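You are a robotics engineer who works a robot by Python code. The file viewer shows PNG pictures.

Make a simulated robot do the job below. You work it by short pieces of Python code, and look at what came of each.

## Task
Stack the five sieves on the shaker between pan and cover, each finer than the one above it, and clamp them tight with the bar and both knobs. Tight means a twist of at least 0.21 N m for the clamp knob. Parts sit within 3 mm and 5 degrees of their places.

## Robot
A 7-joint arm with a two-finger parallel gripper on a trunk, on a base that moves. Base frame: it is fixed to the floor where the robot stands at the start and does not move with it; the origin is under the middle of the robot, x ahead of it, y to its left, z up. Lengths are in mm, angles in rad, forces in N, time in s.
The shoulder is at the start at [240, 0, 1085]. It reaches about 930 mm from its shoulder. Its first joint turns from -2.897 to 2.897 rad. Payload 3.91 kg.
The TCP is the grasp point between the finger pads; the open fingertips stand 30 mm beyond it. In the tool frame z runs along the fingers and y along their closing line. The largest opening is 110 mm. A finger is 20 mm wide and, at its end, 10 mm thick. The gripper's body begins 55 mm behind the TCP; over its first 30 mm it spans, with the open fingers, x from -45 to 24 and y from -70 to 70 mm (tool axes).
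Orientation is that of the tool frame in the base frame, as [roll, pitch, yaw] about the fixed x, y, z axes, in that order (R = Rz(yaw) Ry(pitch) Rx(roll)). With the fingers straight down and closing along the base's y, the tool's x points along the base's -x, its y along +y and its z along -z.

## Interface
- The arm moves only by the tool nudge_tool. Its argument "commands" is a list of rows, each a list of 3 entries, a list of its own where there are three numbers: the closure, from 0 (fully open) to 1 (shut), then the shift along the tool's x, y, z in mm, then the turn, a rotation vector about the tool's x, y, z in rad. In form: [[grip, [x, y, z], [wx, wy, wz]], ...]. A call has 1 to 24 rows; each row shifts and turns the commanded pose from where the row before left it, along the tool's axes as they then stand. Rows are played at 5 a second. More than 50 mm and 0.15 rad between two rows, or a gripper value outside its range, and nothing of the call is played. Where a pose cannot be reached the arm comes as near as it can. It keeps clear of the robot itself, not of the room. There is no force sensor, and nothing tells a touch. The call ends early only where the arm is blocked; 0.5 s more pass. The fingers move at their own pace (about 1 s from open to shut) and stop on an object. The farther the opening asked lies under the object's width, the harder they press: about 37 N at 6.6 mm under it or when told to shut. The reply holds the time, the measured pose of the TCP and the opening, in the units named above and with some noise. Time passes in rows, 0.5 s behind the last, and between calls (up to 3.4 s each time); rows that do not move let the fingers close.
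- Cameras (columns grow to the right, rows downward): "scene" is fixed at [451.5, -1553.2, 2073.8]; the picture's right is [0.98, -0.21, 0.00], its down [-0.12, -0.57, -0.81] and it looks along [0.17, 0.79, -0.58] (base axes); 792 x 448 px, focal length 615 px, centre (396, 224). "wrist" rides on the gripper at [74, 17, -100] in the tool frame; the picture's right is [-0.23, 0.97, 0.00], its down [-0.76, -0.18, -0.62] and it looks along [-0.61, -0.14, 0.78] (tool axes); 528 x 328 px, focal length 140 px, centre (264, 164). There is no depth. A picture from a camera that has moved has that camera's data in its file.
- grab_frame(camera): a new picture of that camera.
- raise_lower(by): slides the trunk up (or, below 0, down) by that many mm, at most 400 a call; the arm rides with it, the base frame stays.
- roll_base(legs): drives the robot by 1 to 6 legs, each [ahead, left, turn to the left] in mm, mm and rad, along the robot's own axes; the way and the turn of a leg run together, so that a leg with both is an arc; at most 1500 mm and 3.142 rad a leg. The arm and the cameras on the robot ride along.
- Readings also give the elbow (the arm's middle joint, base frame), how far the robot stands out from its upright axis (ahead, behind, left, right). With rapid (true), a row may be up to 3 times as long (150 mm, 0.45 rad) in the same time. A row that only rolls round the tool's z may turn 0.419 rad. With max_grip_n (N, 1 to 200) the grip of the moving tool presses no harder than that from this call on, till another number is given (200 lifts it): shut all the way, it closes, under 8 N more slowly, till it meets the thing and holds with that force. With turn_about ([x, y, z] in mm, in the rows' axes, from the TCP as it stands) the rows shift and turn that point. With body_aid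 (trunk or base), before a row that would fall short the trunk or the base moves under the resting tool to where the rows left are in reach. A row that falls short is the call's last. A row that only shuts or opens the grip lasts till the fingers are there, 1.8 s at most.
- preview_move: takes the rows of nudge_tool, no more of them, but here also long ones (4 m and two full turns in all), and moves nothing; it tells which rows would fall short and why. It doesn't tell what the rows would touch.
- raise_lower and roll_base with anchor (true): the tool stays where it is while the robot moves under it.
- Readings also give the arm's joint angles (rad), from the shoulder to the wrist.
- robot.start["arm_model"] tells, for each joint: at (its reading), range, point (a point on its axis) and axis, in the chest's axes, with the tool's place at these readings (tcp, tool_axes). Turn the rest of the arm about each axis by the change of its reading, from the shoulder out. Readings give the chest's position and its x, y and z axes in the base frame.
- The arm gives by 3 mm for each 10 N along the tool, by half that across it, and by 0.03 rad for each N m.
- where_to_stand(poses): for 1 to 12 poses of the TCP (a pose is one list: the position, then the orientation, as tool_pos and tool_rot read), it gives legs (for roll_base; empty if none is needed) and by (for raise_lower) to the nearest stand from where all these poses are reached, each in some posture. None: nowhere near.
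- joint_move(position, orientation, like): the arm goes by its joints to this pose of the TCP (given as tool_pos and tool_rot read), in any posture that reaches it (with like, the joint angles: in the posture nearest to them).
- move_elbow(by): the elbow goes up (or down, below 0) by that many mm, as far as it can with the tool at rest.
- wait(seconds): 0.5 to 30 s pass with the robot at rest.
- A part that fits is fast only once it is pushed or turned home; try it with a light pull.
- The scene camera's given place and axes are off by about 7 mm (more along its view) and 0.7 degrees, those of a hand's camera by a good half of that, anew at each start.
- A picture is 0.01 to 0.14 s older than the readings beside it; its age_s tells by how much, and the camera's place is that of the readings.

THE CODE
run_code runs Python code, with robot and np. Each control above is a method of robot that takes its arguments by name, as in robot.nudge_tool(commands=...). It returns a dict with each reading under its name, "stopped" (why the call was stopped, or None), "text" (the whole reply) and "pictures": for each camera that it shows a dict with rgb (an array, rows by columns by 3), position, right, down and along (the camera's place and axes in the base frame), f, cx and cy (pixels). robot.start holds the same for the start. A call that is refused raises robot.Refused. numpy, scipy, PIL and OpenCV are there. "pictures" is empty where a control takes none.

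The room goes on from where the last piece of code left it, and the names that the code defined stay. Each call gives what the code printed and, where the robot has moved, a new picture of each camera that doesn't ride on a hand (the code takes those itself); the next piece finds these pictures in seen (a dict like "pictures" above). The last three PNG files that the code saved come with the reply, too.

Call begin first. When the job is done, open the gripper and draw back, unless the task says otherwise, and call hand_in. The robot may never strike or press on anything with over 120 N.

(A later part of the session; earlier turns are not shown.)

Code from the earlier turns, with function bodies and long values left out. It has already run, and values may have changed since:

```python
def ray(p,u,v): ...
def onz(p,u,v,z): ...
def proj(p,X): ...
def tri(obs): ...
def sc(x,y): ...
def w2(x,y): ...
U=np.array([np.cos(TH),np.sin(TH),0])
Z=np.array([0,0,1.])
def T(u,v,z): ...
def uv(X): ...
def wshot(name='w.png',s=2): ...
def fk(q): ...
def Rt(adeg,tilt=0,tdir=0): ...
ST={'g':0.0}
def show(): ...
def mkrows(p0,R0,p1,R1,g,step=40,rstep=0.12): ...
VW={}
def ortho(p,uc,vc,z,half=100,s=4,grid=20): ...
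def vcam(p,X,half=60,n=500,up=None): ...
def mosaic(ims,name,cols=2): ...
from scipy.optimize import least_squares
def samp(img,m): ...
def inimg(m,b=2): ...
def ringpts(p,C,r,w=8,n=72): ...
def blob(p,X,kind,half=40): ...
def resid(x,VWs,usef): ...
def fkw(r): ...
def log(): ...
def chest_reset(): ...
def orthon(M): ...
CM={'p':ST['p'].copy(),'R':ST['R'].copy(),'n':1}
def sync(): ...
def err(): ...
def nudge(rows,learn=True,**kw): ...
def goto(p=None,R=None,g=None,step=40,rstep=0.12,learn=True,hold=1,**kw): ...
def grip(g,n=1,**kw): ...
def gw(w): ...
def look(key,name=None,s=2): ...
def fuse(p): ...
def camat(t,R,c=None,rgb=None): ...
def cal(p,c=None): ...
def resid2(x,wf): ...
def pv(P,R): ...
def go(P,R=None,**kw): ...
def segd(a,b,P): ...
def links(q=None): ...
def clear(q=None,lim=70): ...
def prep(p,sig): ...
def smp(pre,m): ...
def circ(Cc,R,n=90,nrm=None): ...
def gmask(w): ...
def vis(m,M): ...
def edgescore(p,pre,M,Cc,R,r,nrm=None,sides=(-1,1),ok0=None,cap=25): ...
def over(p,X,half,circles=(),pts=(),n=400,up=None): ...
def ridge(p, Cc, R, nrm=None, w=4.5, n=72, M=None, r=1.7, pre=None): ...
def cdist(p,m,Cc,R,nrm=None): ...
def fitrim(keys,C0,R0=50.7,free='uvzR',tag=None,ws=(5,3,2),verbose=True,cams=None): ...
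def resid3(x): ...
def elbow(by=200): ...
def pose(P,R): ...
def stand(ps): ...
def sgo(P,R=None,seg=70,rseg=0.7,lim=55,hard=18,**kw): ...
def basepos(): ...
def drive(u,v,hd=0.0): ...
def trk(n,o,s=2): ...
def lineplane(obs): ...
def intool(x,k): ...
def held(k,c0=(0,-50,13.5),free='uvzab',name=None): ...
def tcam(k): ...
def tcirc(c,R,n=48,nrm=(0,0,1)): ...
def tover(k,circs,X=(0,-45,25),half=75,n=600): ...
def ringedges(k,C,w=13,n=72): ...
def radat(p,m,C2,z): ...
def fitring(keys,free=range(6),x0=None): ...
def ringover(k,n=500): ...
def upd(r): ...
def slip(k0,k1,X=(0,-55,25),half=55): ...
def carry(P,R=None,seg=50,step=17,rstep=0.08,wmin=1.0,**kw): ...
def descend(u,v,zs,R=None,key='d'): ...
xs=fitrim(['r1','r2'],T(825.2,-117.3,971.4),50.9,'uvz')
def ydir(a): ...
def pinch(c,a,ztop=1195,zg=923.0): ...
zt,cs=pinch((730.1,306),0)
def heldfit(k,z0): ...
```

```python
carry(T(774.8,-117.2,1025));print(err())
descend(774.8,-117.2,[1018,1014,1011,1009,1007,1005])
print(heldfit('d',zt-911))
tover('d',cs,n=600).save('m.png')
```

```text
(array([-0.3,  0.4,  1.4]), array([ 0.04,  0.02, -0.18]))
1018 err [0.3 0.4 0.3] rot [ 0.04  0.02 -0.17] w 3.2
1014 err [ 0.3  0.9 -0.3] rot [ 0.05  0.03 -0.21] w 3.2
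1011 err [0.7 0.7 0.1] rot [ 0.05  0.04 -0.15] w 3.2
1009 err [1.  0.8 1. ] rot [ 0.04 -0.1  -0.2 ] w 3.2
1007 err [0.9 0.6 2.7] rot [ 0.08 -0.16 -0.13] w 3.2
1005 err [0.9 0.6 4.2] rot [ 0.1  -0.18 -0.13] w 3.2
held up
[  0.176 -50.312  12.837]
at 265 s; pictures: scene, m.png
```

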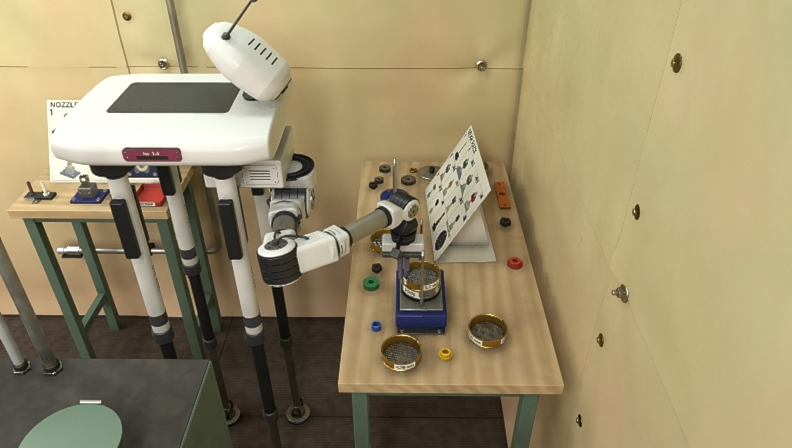

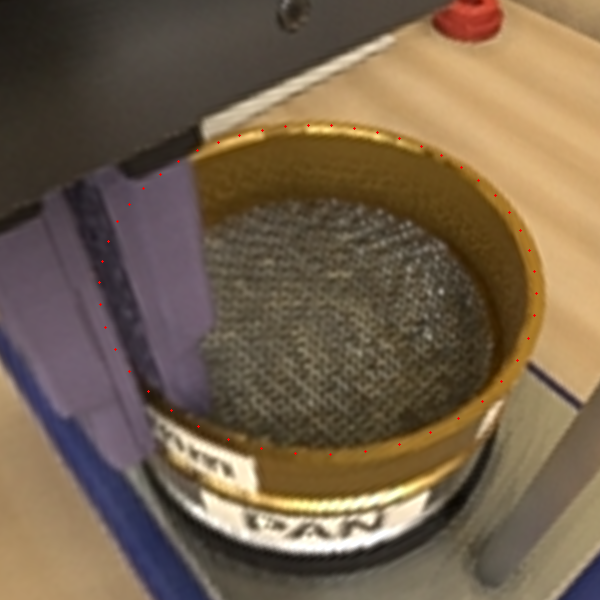

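```python
def release(zseat,zrim):
    u,v,_=uv(CM['p'])
    goto(T(u,v,zseat-0.5),step=4,learn=False)
    grip(gw(20),2)
    goto(T(u,v,zseat+50),step=15);look('r1')
    goto(T(u,v+12,zseat+110),step=25);look('r2')
    C0=T(825.1,-117.2,zrim)
    fitrim(['r1','r2'],C0,50.9,'uvzab');x=fitrim(['r1','r2'],C0,50.9,'uvz')
    mosaic([over(cal(VW[k]),T(*x[:3])-Z*20,80,[(T(*x[:3]),50.9)],n=500) for k in('r1','r2')],'r.png')
    goto(T(u,v+12,max(1195,zseat+110)))
    return x
xs=release(1009.7,996.4)
sgo(T(770,60,1195),Rt(0))
zt,cs=pinch((722.7,155.1),45);print(heldfit('p5',zt-911))
```

```text
['r1', 'r2'] [ 824.941 -118.24   997.231   50.9     -0.009    0.027] n 108 mad 0.24
['r1', 'r2'] [ 825.402 -118.208  996.992   50.9      0.       0.   ] n 108 mad 0.25
['p1', 'p2'] [723.143 155.014 911.779  50.9     0.      0.   ] n 114 mad 0.19
['p1', 'p2'] [722.809 155.096 911.     50.9     0.      0.   ] n 115 mad 0.23
uvz [759.6 120.2 921.5] a 45.0 zdir [-0.001  0.001 -1.   ] w 22.7 q [ 0.75  2.02 -1.86  2.44 -1.48  1.04  0.82] elb [ 736. -198. 1303.] stop None t 284.0
{'fore1-rod2': 58} (array([ 1.2,  0.5, -1.2]), array([0.04, 0.07, 0.01]))
w 3.1
w 3.1 [(0.0, 3.5, 0.71), (0.0, 0.0, 0.9)]
grip z 922.0170404741988
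[ -0.922 -50.267  10.993]
at 286 s; pictures: scene, r.png, m.png
```

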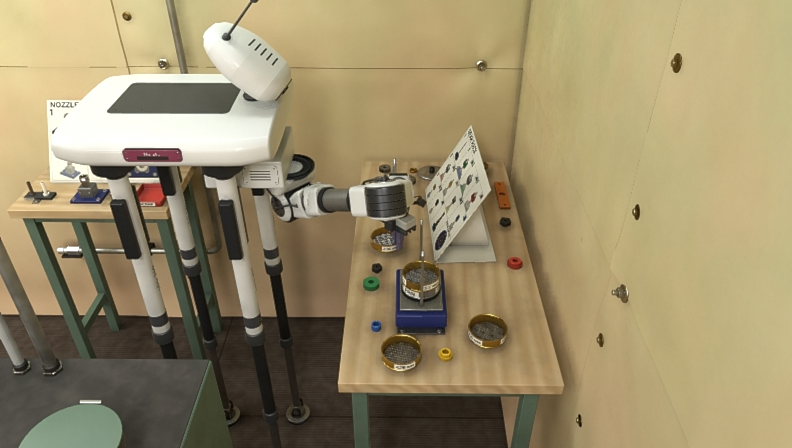

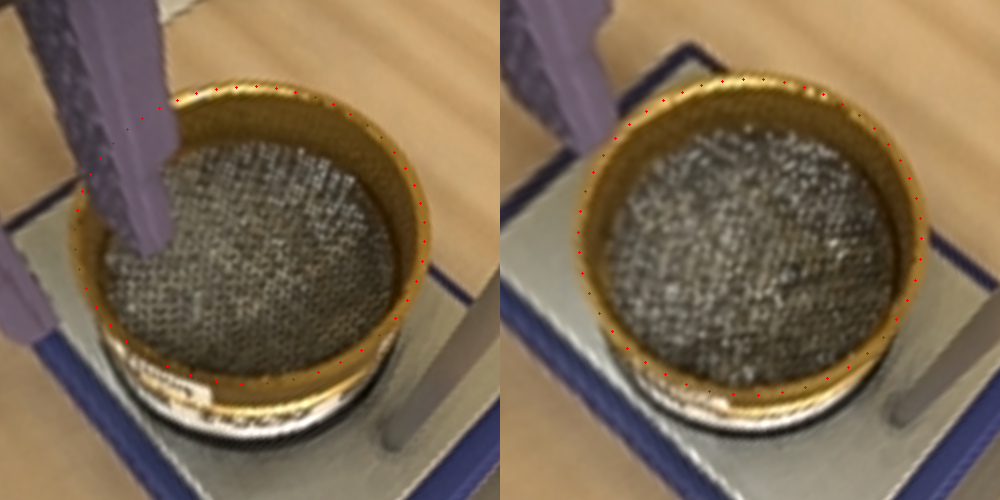

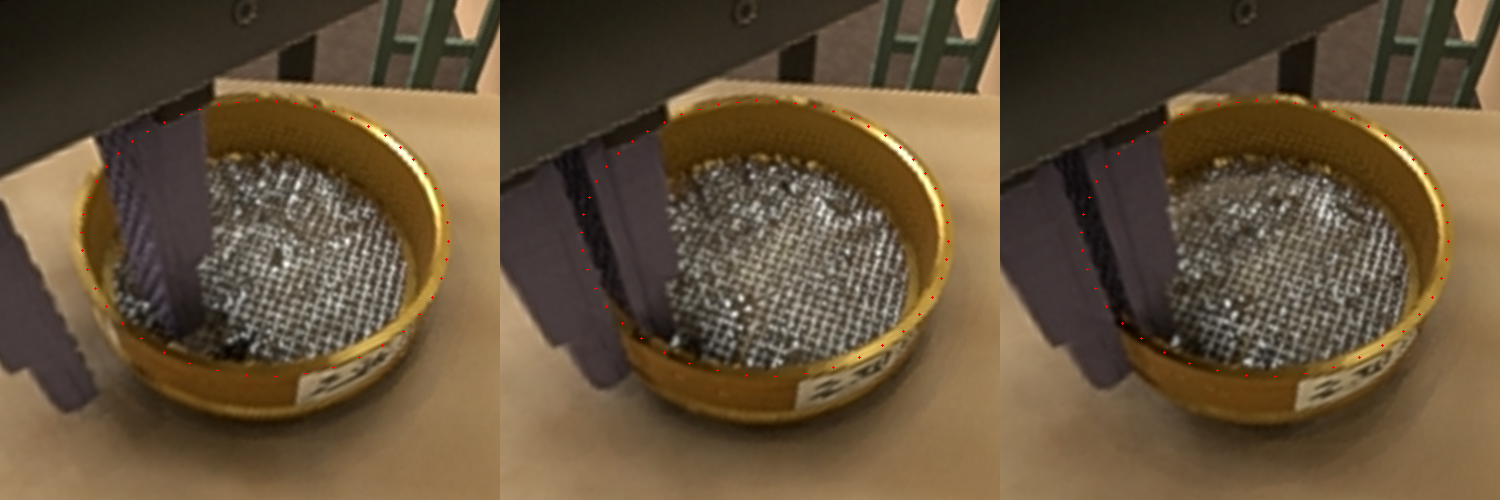

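```python
CU,CV=825.1,-117.4
def place(n,h):
    zrim=970.6+26*n;zs=zrim+h[2];u=CU+h[1];v=CV+h[0]
    carry(T(u,v,max(1190,zs+70)),Rt(-90));look('q0')
    carry(T(u,v,zs+60));look('q1')
    carry(T(u,v,zs+18));look('q2');show();h2=heldfit('q2',h[2]);print('held',h2,err())
    Cb=T(CU,CV,zrim-26)
    mosaic([over(cal(VW[k]),Cb,70,[(Cb,50.9)],n=500) for k in('q0','q1','q2')],'q.png',3)
    assert np.linalg.norm(h2-h)<1.5
    descend(u,v,[round(zs+d,1) for d in(9,5,2,0,-2,-4)])
    print('expected seat',zs);tover('d',[(h,50.9)],n=600).save('m.png')
    return zs,zrim
h=heldfit('p5',zt-911)
carry(T(760,115,1000))
carry(T(760,90,1190),Rt(-20));show()
carry(T(765,30,1190),Rt(-65));show()
zs,zrim=place(2,h)
```

```text
uvz [ 760.5   89.6 1191.8] a -20.3 zdir [ 0.001 -0.003 -1.   ] w 3.1 q [ 1.02  2.   -1.    2.21 -0.89  1.72  1.73] elb [ 667. -251. 1323.] stop None t 292.9
uvz [ 764.2   31.  1191.4] a -65.2 zdir [ 0.005  0.001 -1.   ] w 3.1 q [ 1.22  1.98 -0.98  2.23 -0.89  1.73  2.34] elb [ 611. -288. 1317.] stop None t 295.8
uvz [ 775.  -118.7 1052. ] a -90.1 zdir [ 0.001 -0.003 -1.   ] w 3.1 q [ 1.6   1.74 -1.31  2.35 -1.27  1.63  2.37] elb [ 501. -351. 1227.] stop None t 302.3
held [ -0.746 -50.309  10.989] (array([ 0.2, -0.3,  0.3]), array([-0.1 , -0.06, -0.09]))
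1042.6 err [ 0.2  0.1 -0.1] rot [-0.15 -0.02  0.01] w 3.1
1038.6 err [ 0.1 -0.1  0.4] rot [-0.13 -0.06  0.02] w 3.1
1035.6 err [ 0.1 -0.1 -0.1] rot [-0.14 -0.07 -0.02] w 3.1
1033.6 err [ 1.  -0.3  0.7] rot [-0.06 -0.16 -0.03] w 3.1
1031.6 err [ 1.  -0.2  2.3] rot [-0.02 -0.16 -0.03] w 3.1
1029.6 err [ 0.8 -0.3  3.7] rot [-0.06 -0.41 -0.07] w 3.1
held up
expected seat 1033.5933816744264
at 306 s; pictures: scene, q.png, m.png
```

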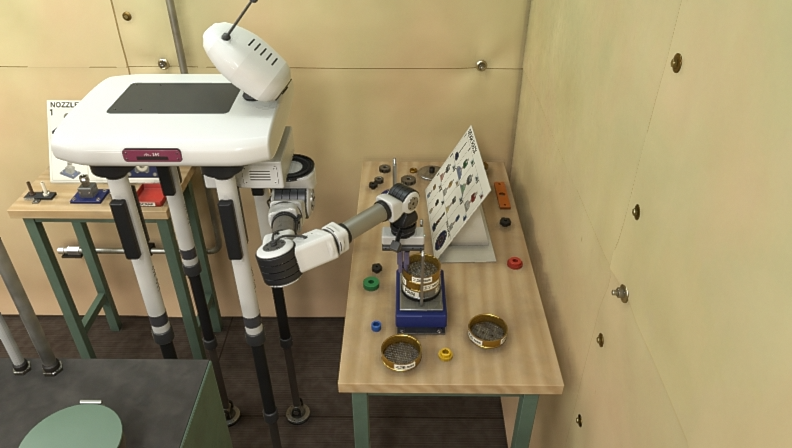

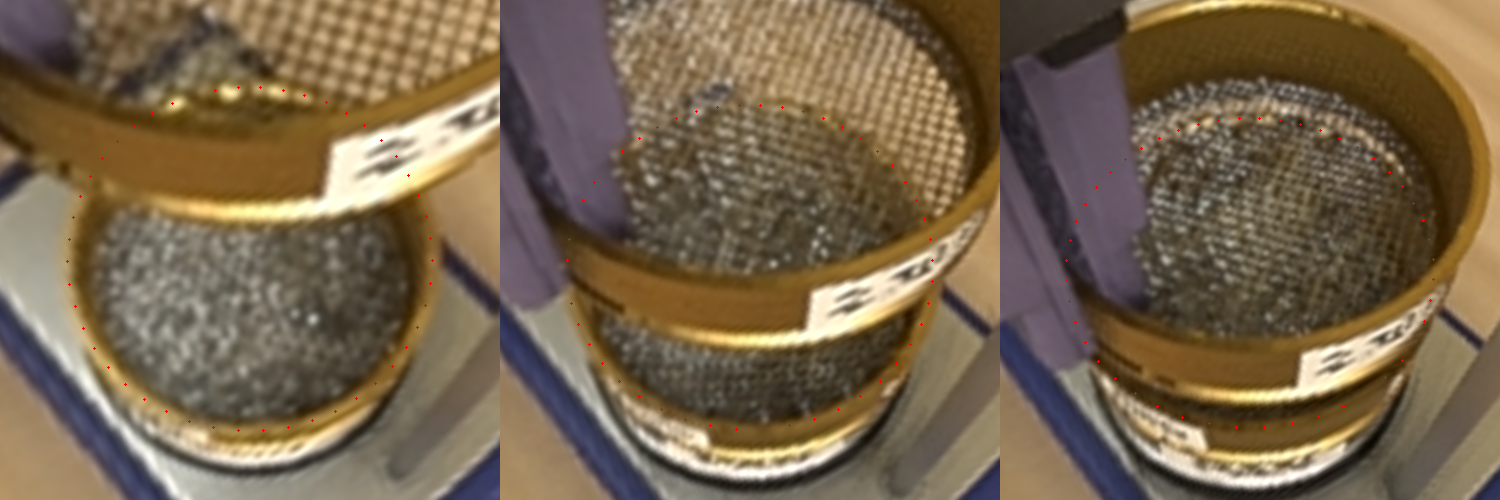

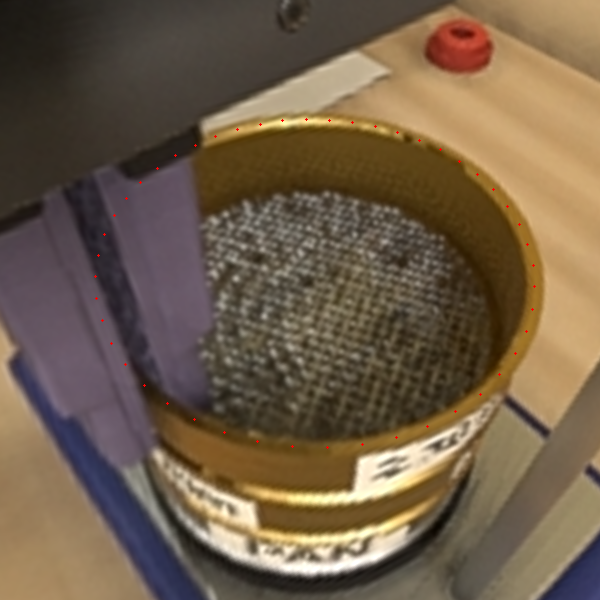

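```python
xs=release(zs+0.4,zrim)
zt,cs=pinch((1001.8,-240.3),-90);h=heldfit('p5',zt-911);print(h)
```

```text
['r1', 'r2'] [ 825.539 -117.495 1023.316   50.9     -0.001    0.029] n 113 mad 0.23
['r1', 'r2'] [ 825.85  -117.435 1023.021   50.9      0.       0.   ] n 112 mad 0.21
['p1', 'p2'] [1001.77  -239.499  910.909   50.9      0.       0.   ] n 117 mad 0.28
['p1', 'p2'] [1001.733 -239.51   911.      50.9      0.       0.   ] n 117 mad 0.21
uvz [ 951.1 -239.4  924. ] a -90.1 zdir [ 0.003 -0.004 -1.   ] w 22.2 q [ 1.13  2.06 -2.17  1.66 -1.04  1.    1.8 ] elb [ 639. -279. 1308.] stop None t 321.6
{'wrist-rod1': 60} (array([-0.4,  0.1,  0.8]), array([-0.22, -0.14, -0.06]))
w 3.1
w 3.1 [(0.0, 0.0, 0.99), (0.0, 0.0, 0.99)]
grip z 924.1678678905785
[  0.02  -50.259  12.427]
at 324 s; pictures: scene, r.png, m.png
```

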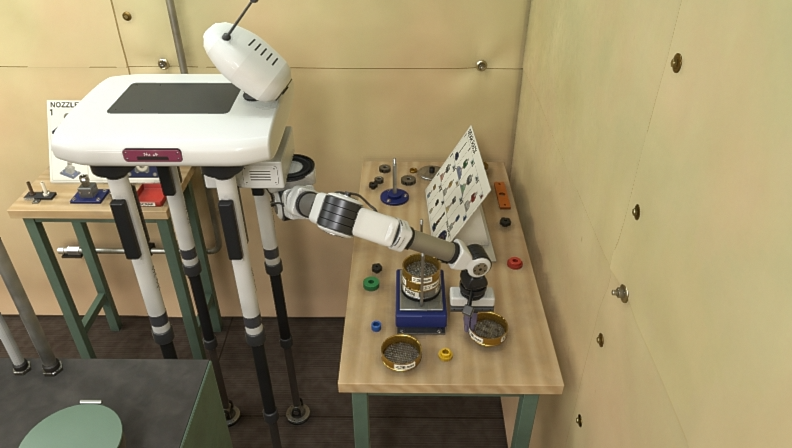

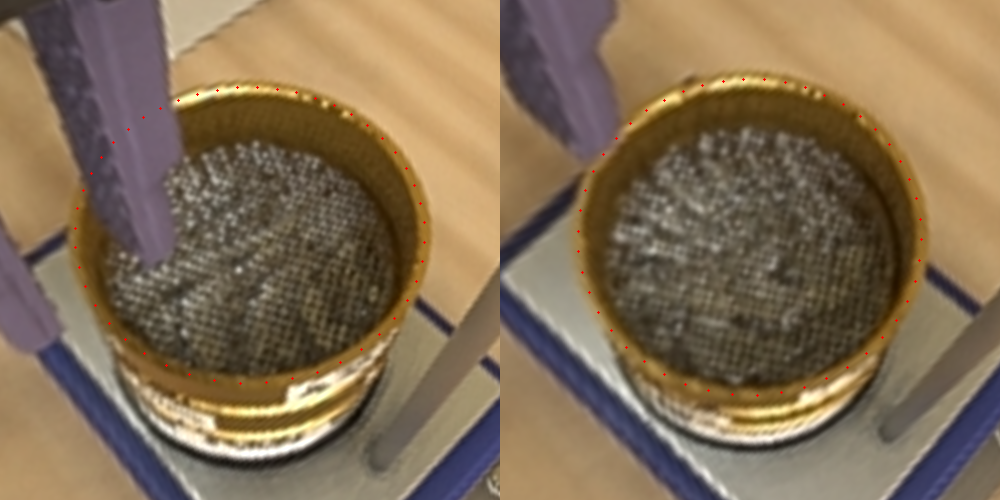

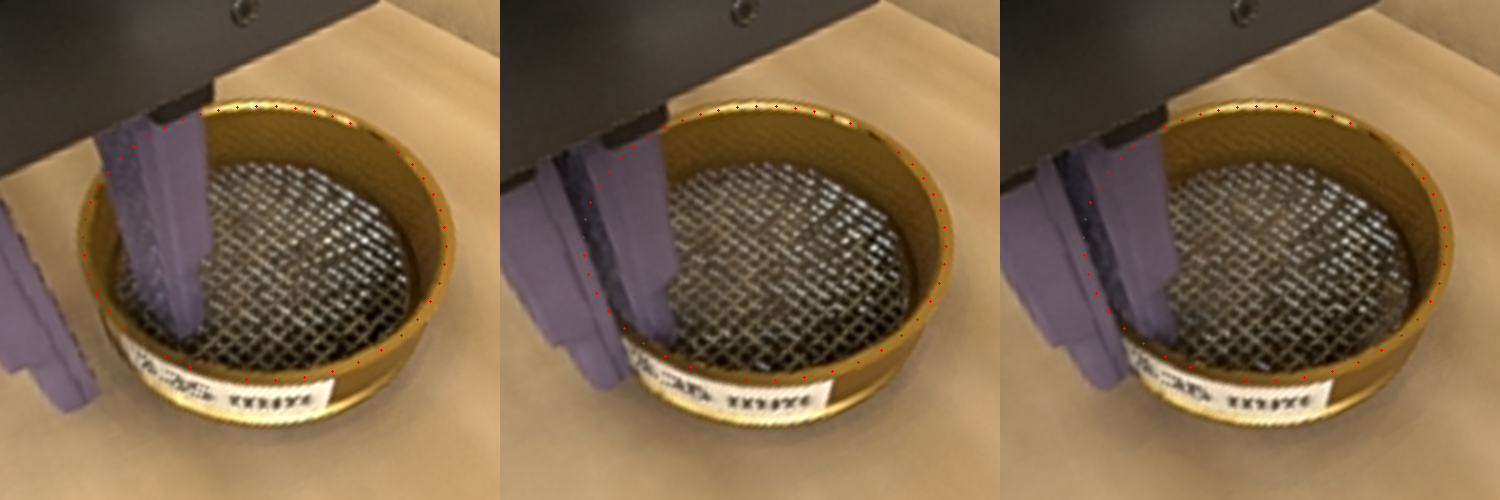

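```python
CU,CV=825.3,-117.4
carry(T(952,-235,1000));carry(T(945,-130,1060));carry(T(940,-117.4,1190));show()
zs,zrim=place(3,h)
```

```text
uvz [ 939.5 -117.1 1189.6] a -90.0 zdir [-0.001  0.002 -1.   ] w 3.1 q [ 1.18  1.99 -1.32  1.65 -1.12  1.76  2.15] elb [ 631. -285. 1310.] stop None t 331.9
uvz [ 775.5 -118.  1079.4] a -90.0 zdir [-0.     0.002 -1.   ] w 3.1 q [ 1.61  1.82 -1.27  2.32 -1.18  1.61  2.34] elb [ 494. -342. 1258.] stop None t 339.4
held [  0.079 -50.256  12.443] (array([ 0.4, -0.5,  0.3]), array([ 0.05,  0.  , -0.02]))
1070.0 err [0.4 0.4 1.1] rot [ 0.05 -0.    0.05] w 3.1
1066.0 err [ 0.1 -0.  -0.3] rot [ 0.09  0.04 -0.  ] w 3.1
1063.0 err [ 0.8  0.2 -0.2] rot [ 0.04  0.05 -0.06] w 3.1
1061.0 err [0.7 0.2 0.4] rot [ 0.   -0.03 -0.02] w 3.1
1059.0 err [0.6 0.5 2. ] rot [-0.16 -0.24  0.03] w 3.1
1057.0 err [0.5 0.5 3.5] rot [-0.23 -0.13  0.05] w 3.1
held up
expected seat 1061.0268021134534
at 343 s; pictures: scene, q.png, m.png
```

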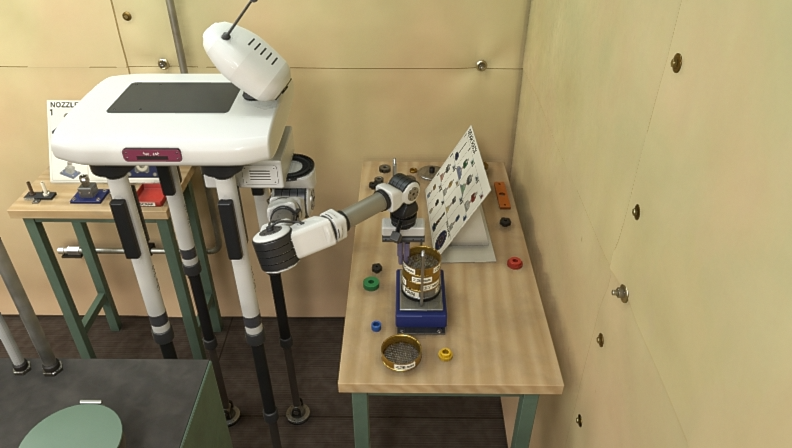

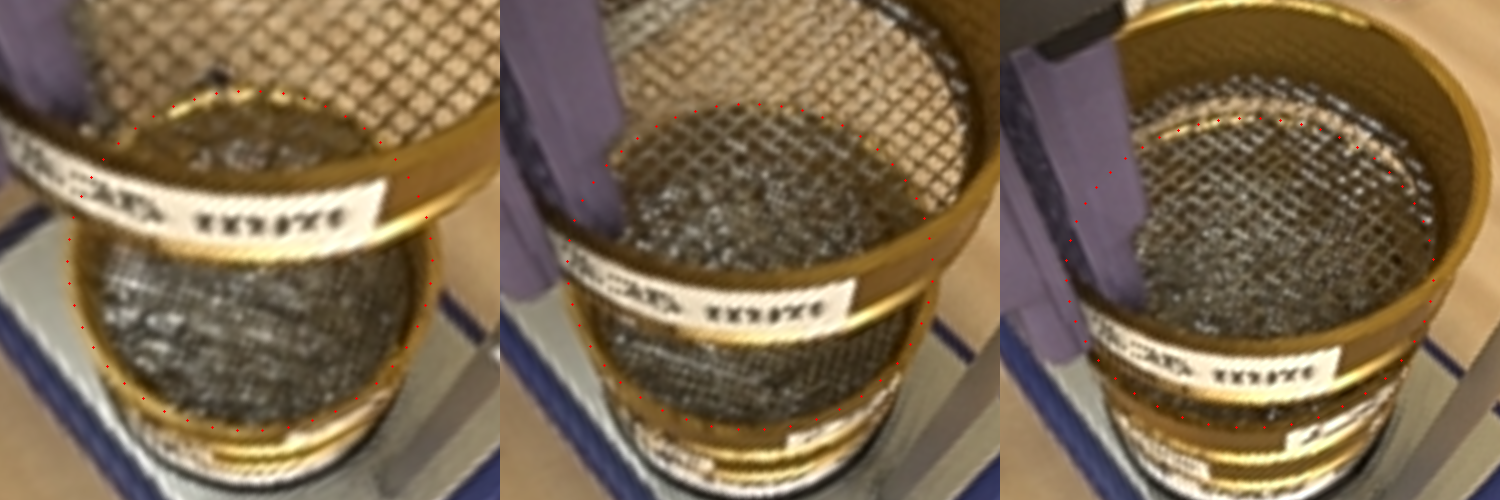

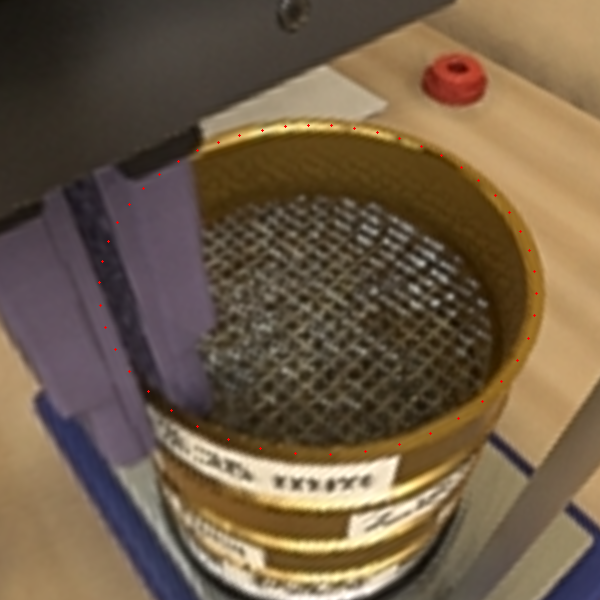

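```python
xs=release(zs+0.2,zrim)
zt,cs=pinch((771.3,-320.5),-90);h=heldfit('p5',zt-911);print(h)
```

```text
['r1', 'r2'] [ 823.04  -118.341 1048.654   50.9     -0.094    0.033] n 110 mad 0.34
['r1', 'r2'] [ 825.043 -117.629 1049.345   50.9      0.       0.   ] n 103 mad 0.26
['p1', 'p2'] [ 771.35  -320.663  910.047   50.9      0.       0.   ] n 116 mad 0.39
['p1', 'p2'] [ 771.165 -320.738  911.      50.9      0.       0.   ] n 117 mad 0.33
uvz [ 721.3 -321.7  923.1] a -89.9 zdir [ 0.002 -0.004 -1.   ] w 22.2 q [ 1.98  1.6  -1.66  2.13 -1.6   1.48  1.72] elb [ 361. -340. 1166.] stop None t 357.1
{} (array([ 0.2, -0.8,  0.1]), array([-0.18, -0.11,  0.1 ]))
w 2.8
w 2.8 [(0.5, 0.0, 0.91), (0.0, 0.0, 0.99)]
grip z 923.2340480115685
[ -0.105 -50.263  12.284]
at 359 s; pictures: scene, r.png, m.png
```

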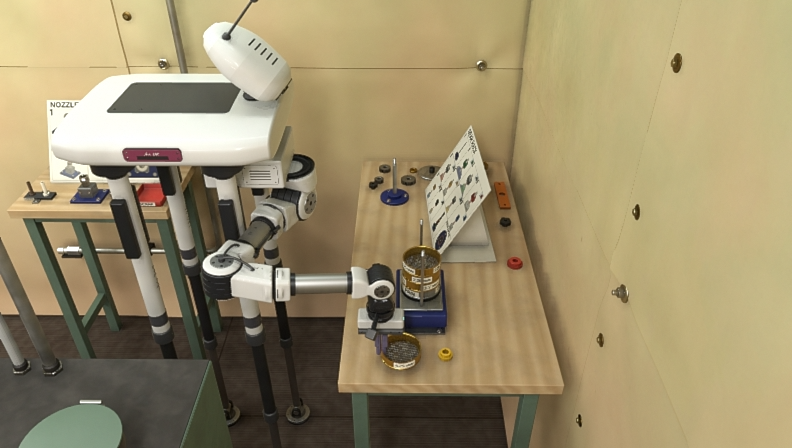

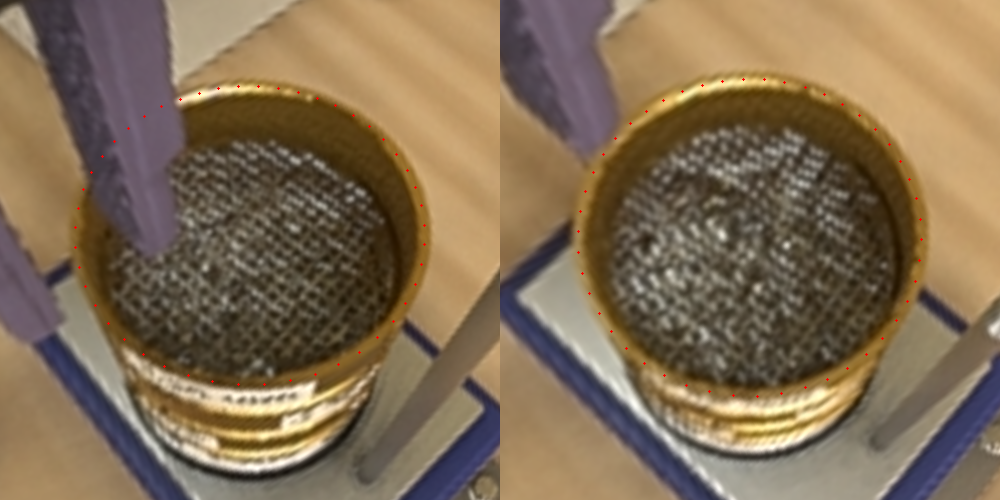

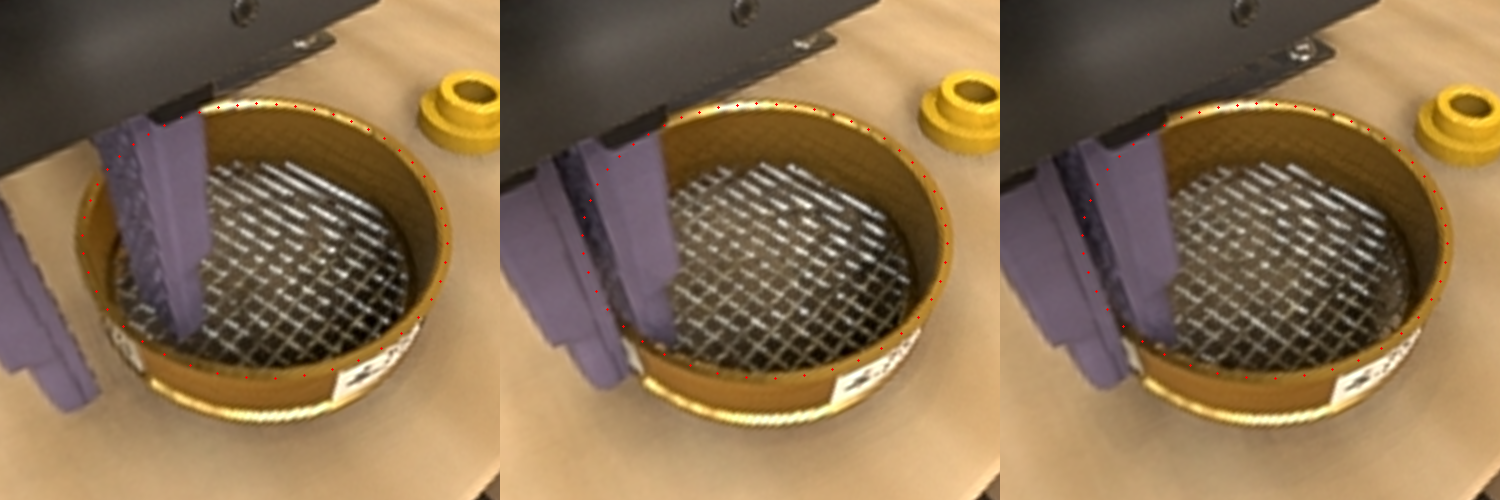

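```python
carry(T(721,-320,1190));show()
zs,zrim=place(4,h)
```

```text
uvz [ 720.8 -319.8 1191.4] a -89.9 zdir [ 0.    -0.005 -1.   ] w 2.8 q [ 1.96  1.92 -1.15  1.91 -1.1   1.82  1.66] elb [ 373. -318. 1292.] stop None t 365.4
uvz [ 776.2 -117.9 1104.5] a -90.0 zdir [-0.003  0.003 -1.   ] w 3.2 q [ 1.61  1.85 -1.21  2.29 -1.12  1.65  2.33] elb [ 494. -341. 1262.] stop None t 372.8
held [ -0.331 -50.319  12.293] (array([ 1. , -0.3, -0.4]), array([0.08, 0.13, 0.01]))
1095.9 err [-0.3 -0.1  0.7] rot [0.11 0.07 0.04] w 3.2
1091.9 err [-0.  0.  0.] rot [0.1  0.12 0.08] w 3.2
1088.9 err [ 0.  -0.2  0.4] rot [ 0.09  0.11 -0.01] w 3.2
1086.9 err [-0.1 -0.3  0.5] rot [-0.2  -0.1  -0.28] w 2.8
1084.9 err [ 0.  -0.1  2. ] rot [-0.24 -0.08 -0.38] w 2.8
1082.9 err [-0.1 -0.3  3.6] rot [-0.27 -0.09 -0.38] w 2.8
held up
expected seat 1086.883852083858
at 377 s; pictures: scene, q.png, m.png
```

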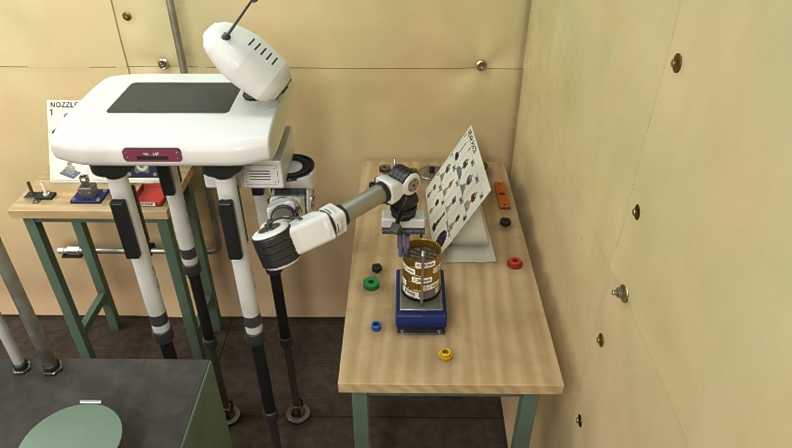

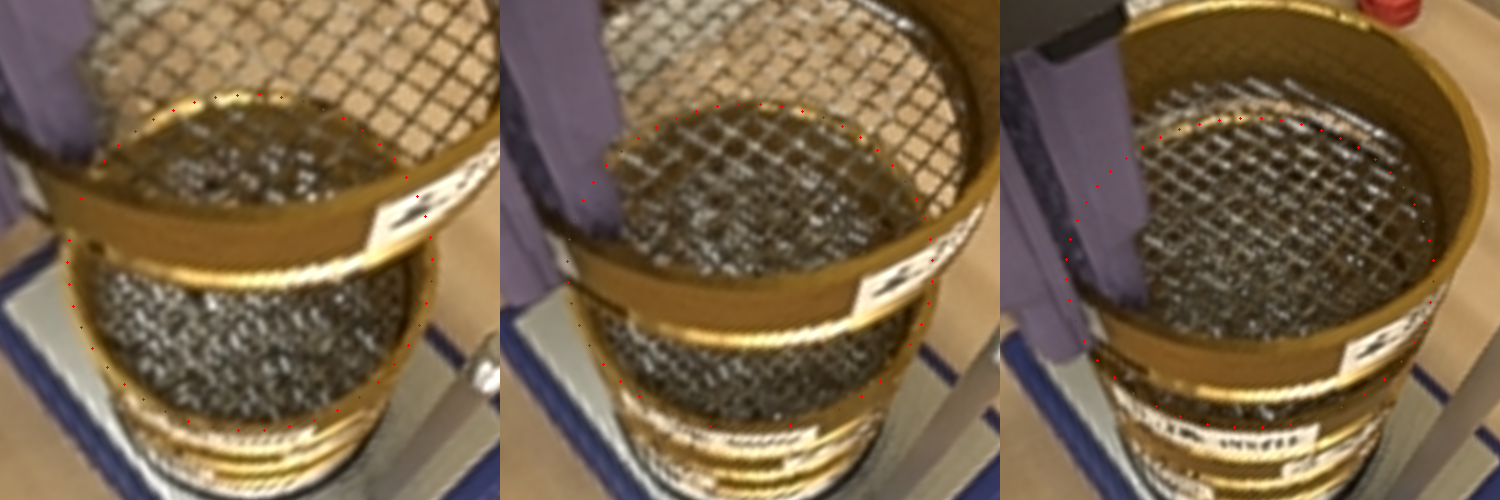

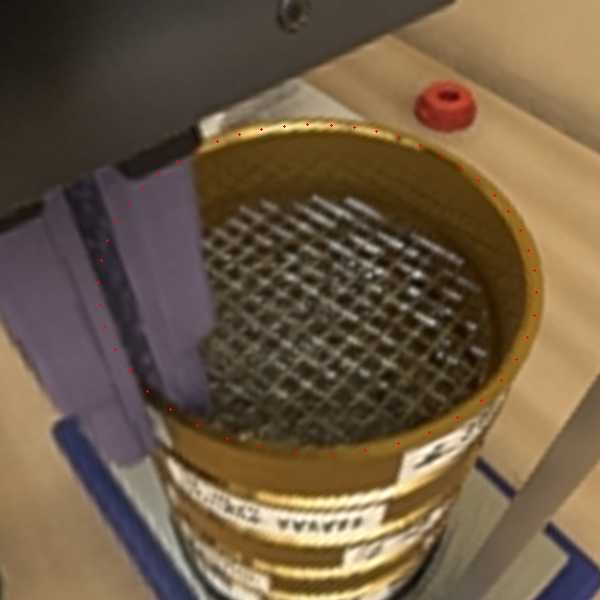

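```python
xs=release(zs+0.2,zrim)
sgo(T(900,60,1220),Rt(-60));show()
drive(280,80);drive(312,200);show()
sgo(T(960,560,1220),Rt(-70));elbow();show();look('e0','w1.png')
print(pv(T(998,628,1030),Rt(-90)))
```

```text
['r1', 'r2'] [ 824.887 -116.807 1074.418   50.9     -0.009    0.031] n 112 mad 0.37
['r1', 'r2'] [ 825.107 -116.792 1074.264   50.9      0.       0.   ] n 111 mad 0.37
uvz [ 900.8   59.1 1218.9] a -60.1 zdir [ 0.002 -0.003 -1.   ] w 20.3 q [ 0.89  2.02 -1.2   1.78 -1.04  1.8   2.09] elb [ 697. -222. 1326.] stop None t 383.6
base (array([282.043,  77.039]), 0.006000000000000005) None dt 1.6
base (array([311.482, 199.494]), 0.006000000000000005) None dt 2.0
uvz [ 979.9  258.1 1219.5] a -60.3 zdir [ 0.004 -0.002 -1.   ] w 20.3 q [ 0.89  2.02 -1.2   1.78 -1.04  1.8   2.09] elb [ 777.  -25. 1322.] stop None t 387.2
uvz [ 958.7  560.4 1220.7] a -69.8 zdir [ 0.006  0.001 -1.   ] w 20.3 q [ 0.06  2.16 -1.54  1.35 -1.    1.71  2.57] elb [ 852.  220. 1355.] stop None t 392.2
every row is in reach
at 392 s; pictures: scene, r.png, w1.png
```

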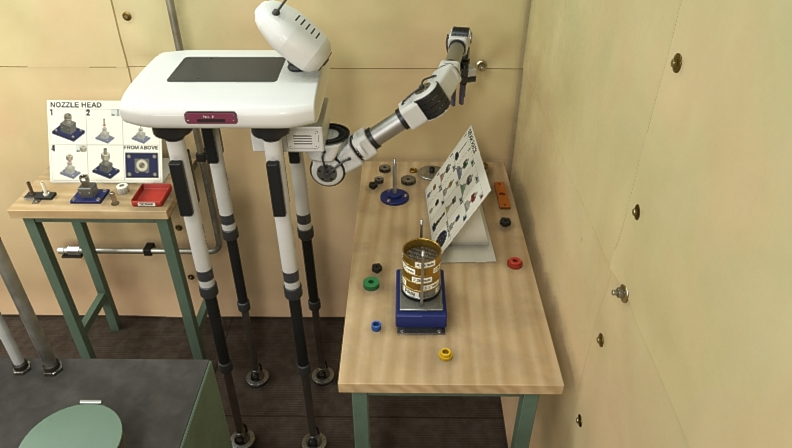

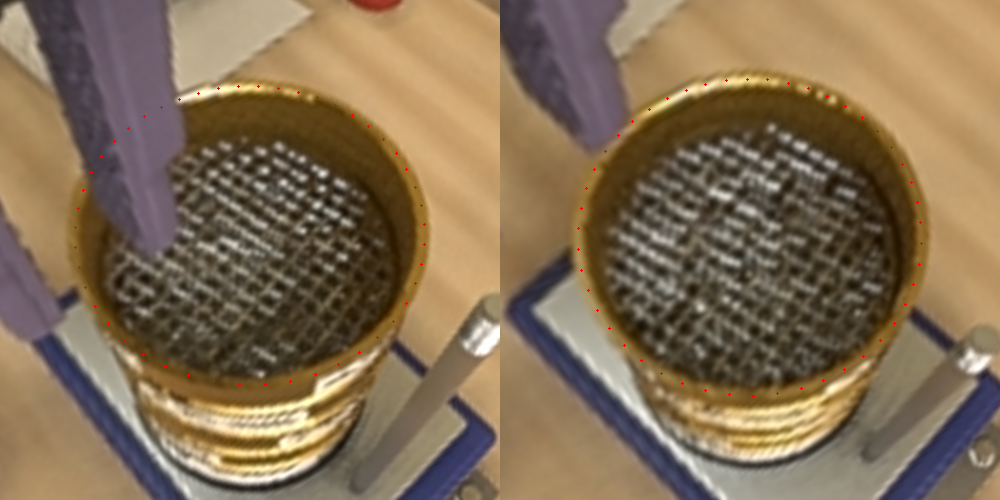

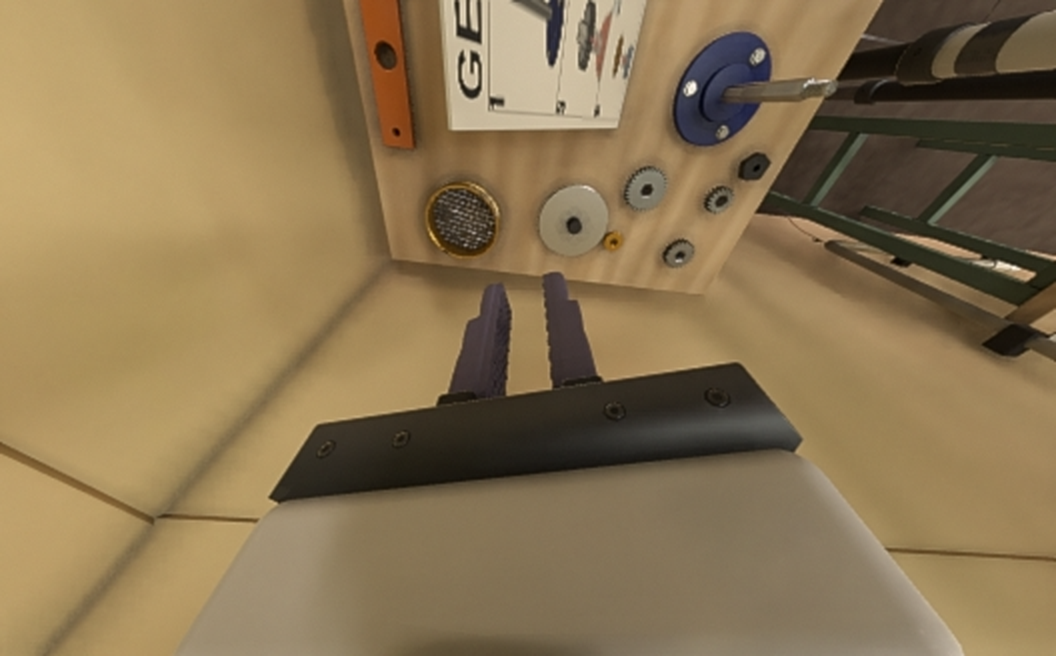

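```python
c=cal(VW['e0']);print('wall corner',uv(onz(c,156/2,517/2,1255)))
o,d=ray(c,156/2,517/2);print(uv(o+d*(1207-o@U)/(d@U)))
trk('poster tip',{'x':(497,263),'y':(311,197),'z':(331,352),'e0':(449,130)})
A,b=lineplane([('e0',(160,516),(1055,558))]);print('left wall v',(b[0]-A[0,0]*950-A[0,2]*1255)/A[0,1])
assert sgo(T(985,625,1200),Rt(-85),g=gw(22));elbow();show();print(clear())
assert sgo(T(990,628,1100),Rt(-90),seg=50);elbow();show();print(clear());look('p0','w1.png')
```

```text
wall corner [1188.786  726.604 1255.   ]
[1207.     746.843 1249.514]
poster tip [1008.   495.6 1142.4] [0.4, 1.3, 1.2, 0.6]
left wall v 722.8289980433082
uvz [ 986.3  624.5 1200.5] a -84.8 zdir [-0.003 -0.    -1.   ] w 22.1 q [-0.19  2.12 -1.73  1.06 -1.01  1.7   2.74] elb [ 847.  296. 1341.] stop None t 394.9
{}
uvz [ 991.6  627.9 1099.6] a -89.8 zdir [-0.002  0.    -1.   ] w 22.1 q [-0.19  2.11 -1.96  1.22 -0.92  1.44  2.83] elb [ 855.  296. 1329.] stop None t 397.7
{}
at 398 s; pictures: scene, w1.png
```

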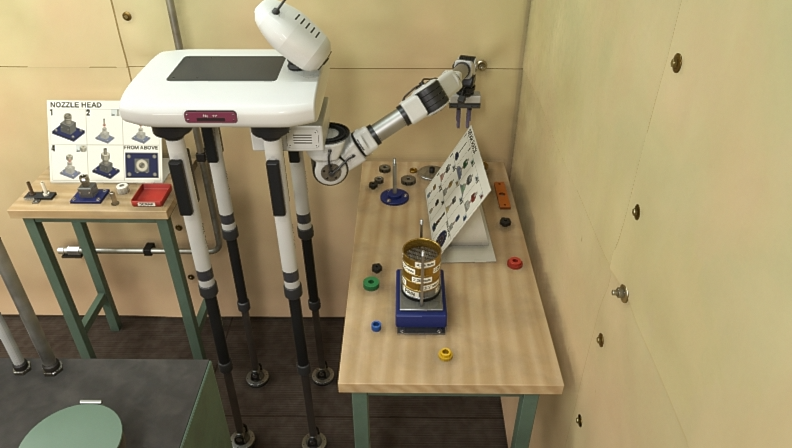

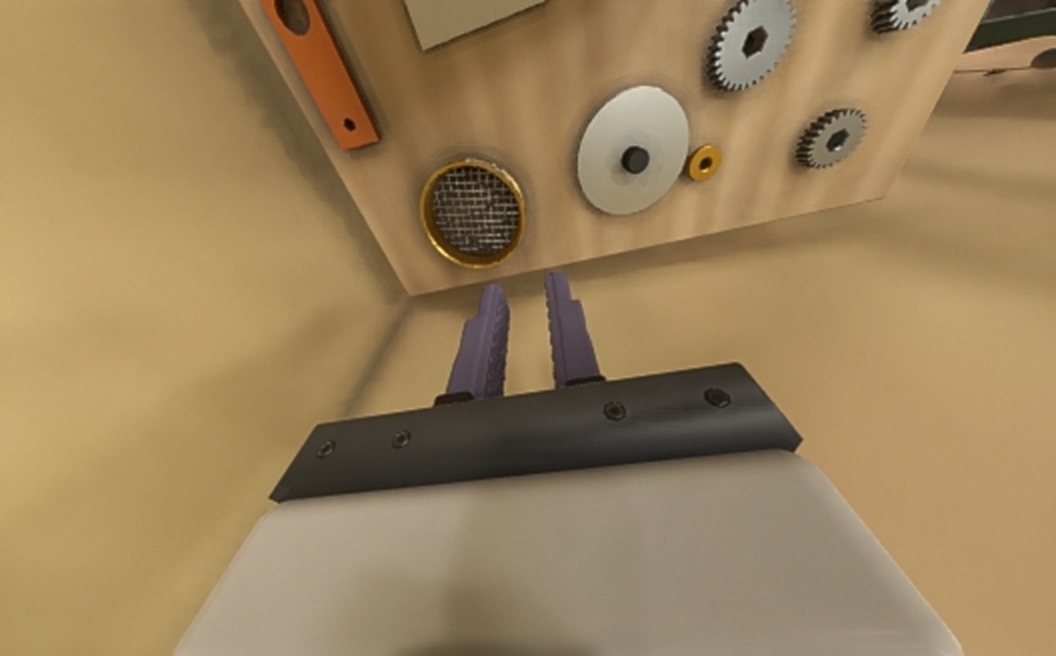

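```python
R=Rt(-90)
assert sgo(T(992,628,1030),R,seg=40);elbow();show();print(clear());look('p1')
assert sgo(T(995,630,975),R,seg=40);elbow();show();print(clear());look('p2')
x=fitrim(['p0','p1','p2'],T(1048,628,911),50.9,'uvz');x=fitrim(['p1','p2'],T(x[0],x[1],911),50.9,'uv')
C0=T(x[0]-50.1,x[1],0)
assert sgo(C0+Z*950,R);elbow();print(clear())
goto(C0+Z*923,R,step=12);look('p3');show();print(clear(),err())
grip(1,3);look('p4');print('w',ST['w'])
goto(CM['p']+Z*8,step=4);look('p5');print('w',ST['w'],slip('p4','p5'))
fuse(VW['p4']);zt=uv(VW['p4']['ft'])[2];h=heldfit('p5',zt-911);print(zt,h)
mosaic([tover(k,[(h,50.9)],n=500) for k in('p3','p4','p5')],'m.png',3)
```

```text
uvz [ 992.8  627.3 1030.7] a -89.9 zdir [-0.002  0.001 -1.   ] w 22.1 q [-0.26  2.15 -2.24  1.28 -0.77  1.22  2.77] elb [ 848.  315. 1335.] stop None t 400.0
{}
uvz [994.7 631.5 976.2] a -90.2 zdir [ 0.001  0.002 -1.   ] w 22.1 q [-0.39  2.15 -2.48  1.29 -0.62  1.06  2.7 ] elb [ 834.  344. 1328.] stop None t 402.5
{'wrist-poster': 68}
['p0', 'p1', 'p2'] [1047.1    627.566  910.632   50.9      0.       0.   ] n 184 mad 0.33
['p1', 'p2'] [1047.185  627.542  911.      50.9      0.       0.   ] n 114 mad 0.29
{'tube-poster': 64, 'wrist-poster': 52}
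uvz [997.2 628.8 922.7] a -90.2 zdir [ 0.001 -0.    -1.   ] w 22.1 q [-0.35  2.04 -2.42  1.29 -0.76  1.02  2.76] elb [ 855.  339. 1292.] stop None t 404.8
{'fore1-poster': 60, 'tube-poster': 48, 'wrist-poster': 47} (array([ 0.1,  1.1, -0.3]), array([-0.  , -0.06, -0.2 ]))
w 3.0
w 3.0 [(-0.5, 0.0, 0.96), (0.0, 0.0, 0.99)]
922.8707089434663 [ -0.026 -50.266  11.183]
at 407 s; pictures: scene, m.png
```

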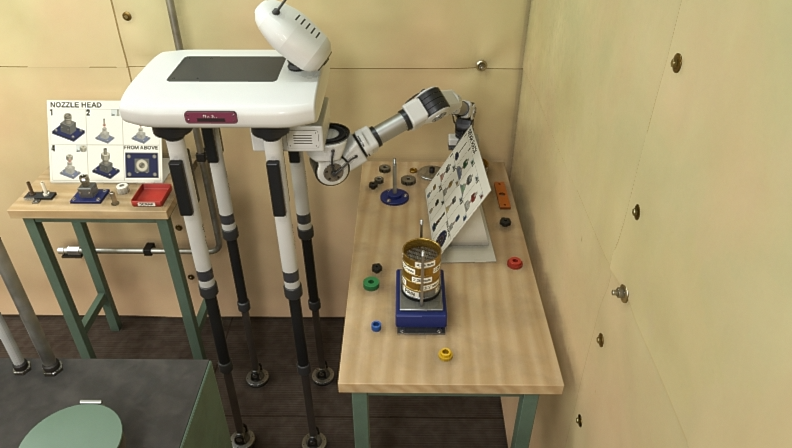

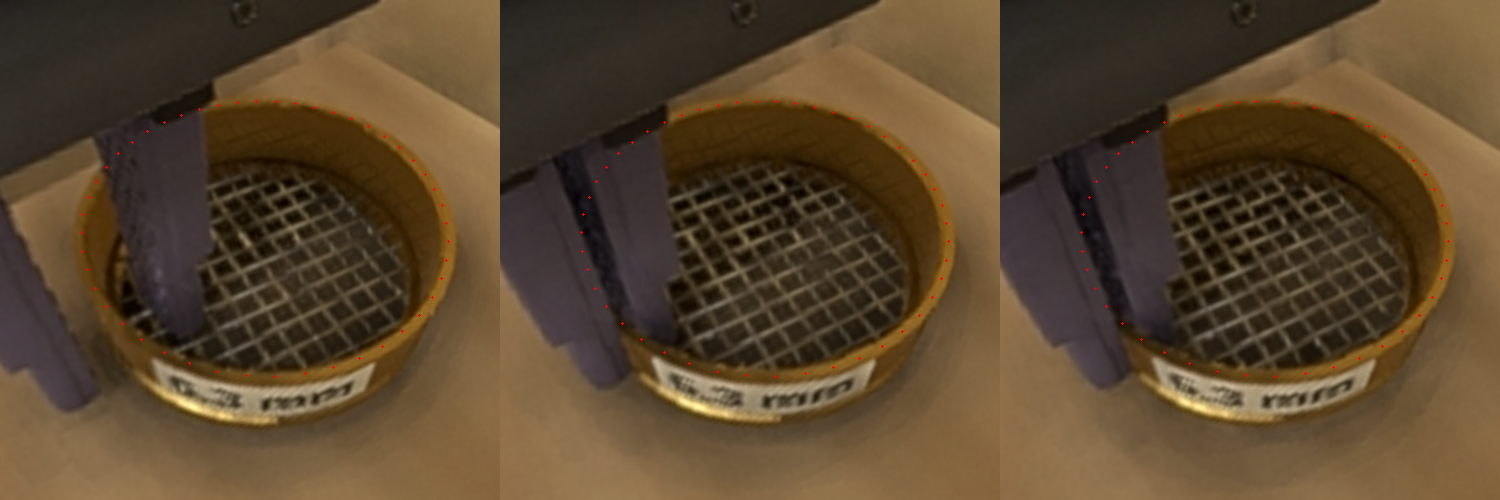

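```python
carry(T(992,630,1120));show()
carry(T(860,580,1190),Rt(-70));show()
carry(T(830,200,1190),Rt(-70));show()
print(pv(T(775,-117,1190),Rt(-90)))
carry(T(800,-20,1190),Rt(-90));show();look('q0','w1.png')
```

```text
uvz [ 991.8  629.1 1120.4] a -89.9 zdir [ 0.002  0.001 -1.   ] w 3.0 q [-0.16  2.03 -1.78  1.18 -1.07  1.57  2.87] elb [ 866.  288. 1311.] stop None t 412.2
uvz [ 860.5  580.  1188.4] a -70.2 zdir [ 0.003  0.004 -1.   ] w 3.0 q [ 0.04  2.04 -1.37  1.64 -1.08  1.71  2.91] elb [ 869.  225. 1326.] stop None t 416.3
uvz [ 829.7  200.6 1190.1] a -70.0 zdir [-0.    -0.005 -1.   ] w 3.0 q [ 1.28  1.9  -0.92  2.27 -0.89  1.81  2.41] elb [ 677. -110. 1294.] stop None t 424.9
every row is in reach
uvz [ 802.5  -19.8 1190.3] a -90.0 zdir [-0.001 -0.004 -1.   ] w 3.0 q [ 1.91  1.91 -1.03  2.12 -0.99  1.81  1.96] elb [ 471. -121. 1293.] stop None t 430.0
at 430 s; pictures: scene, w1.png
```

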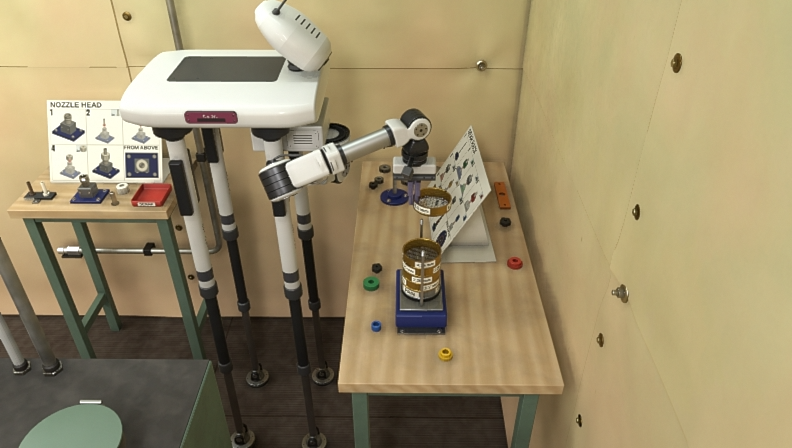

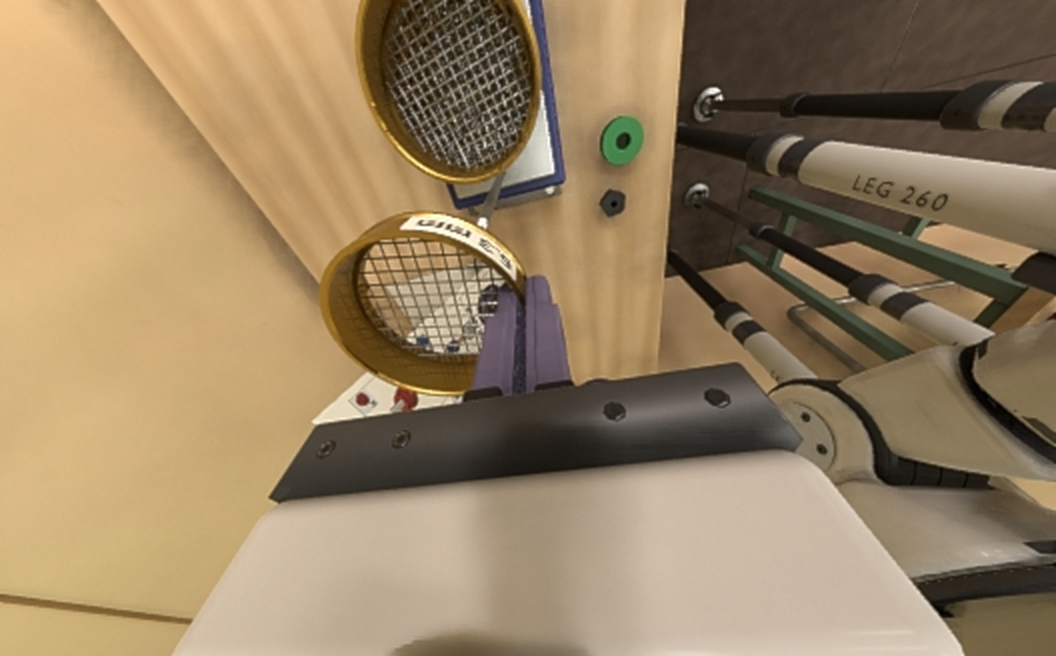

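```python
carry(T(775,-40,1188));look('q3')
carry(T(790,-55,1186));look('q4')
for k in('q0','q3','q4'): fitrim([k],T(825.2,-117.3,1074.6),50.9,'uv')
xt=fitrim(['q0','q3','q4'],T(825.2,-117.3,1074.6),50.9,'uvz')
mosaic([over(cal(VW[k]),T(*xt[:3]),70,[(T(*xt[:3]),50.9)],n=500) for k in('q0','q3','q4')],'m.png',3)
```

```text
['q0'] [ 824.771 -117.603 1074.6     50.9      0.       0.   ] n 48 mad 0.38
['q3'] [ 824.732 -117.855 1074.6     50.9      0.       0.   ] n 66 mad 0.41
['q4'] [ 824.739 -117.272 1074.6     50.9      0.       0.   ] n 68 mad 0.19
['q0', 'q3', 'q4'] [ 824.754 -117.469 1074.756   50.9      0.       0.   ] n 184 mad 0.3
at 432 s; pictures: scene, m.png
```

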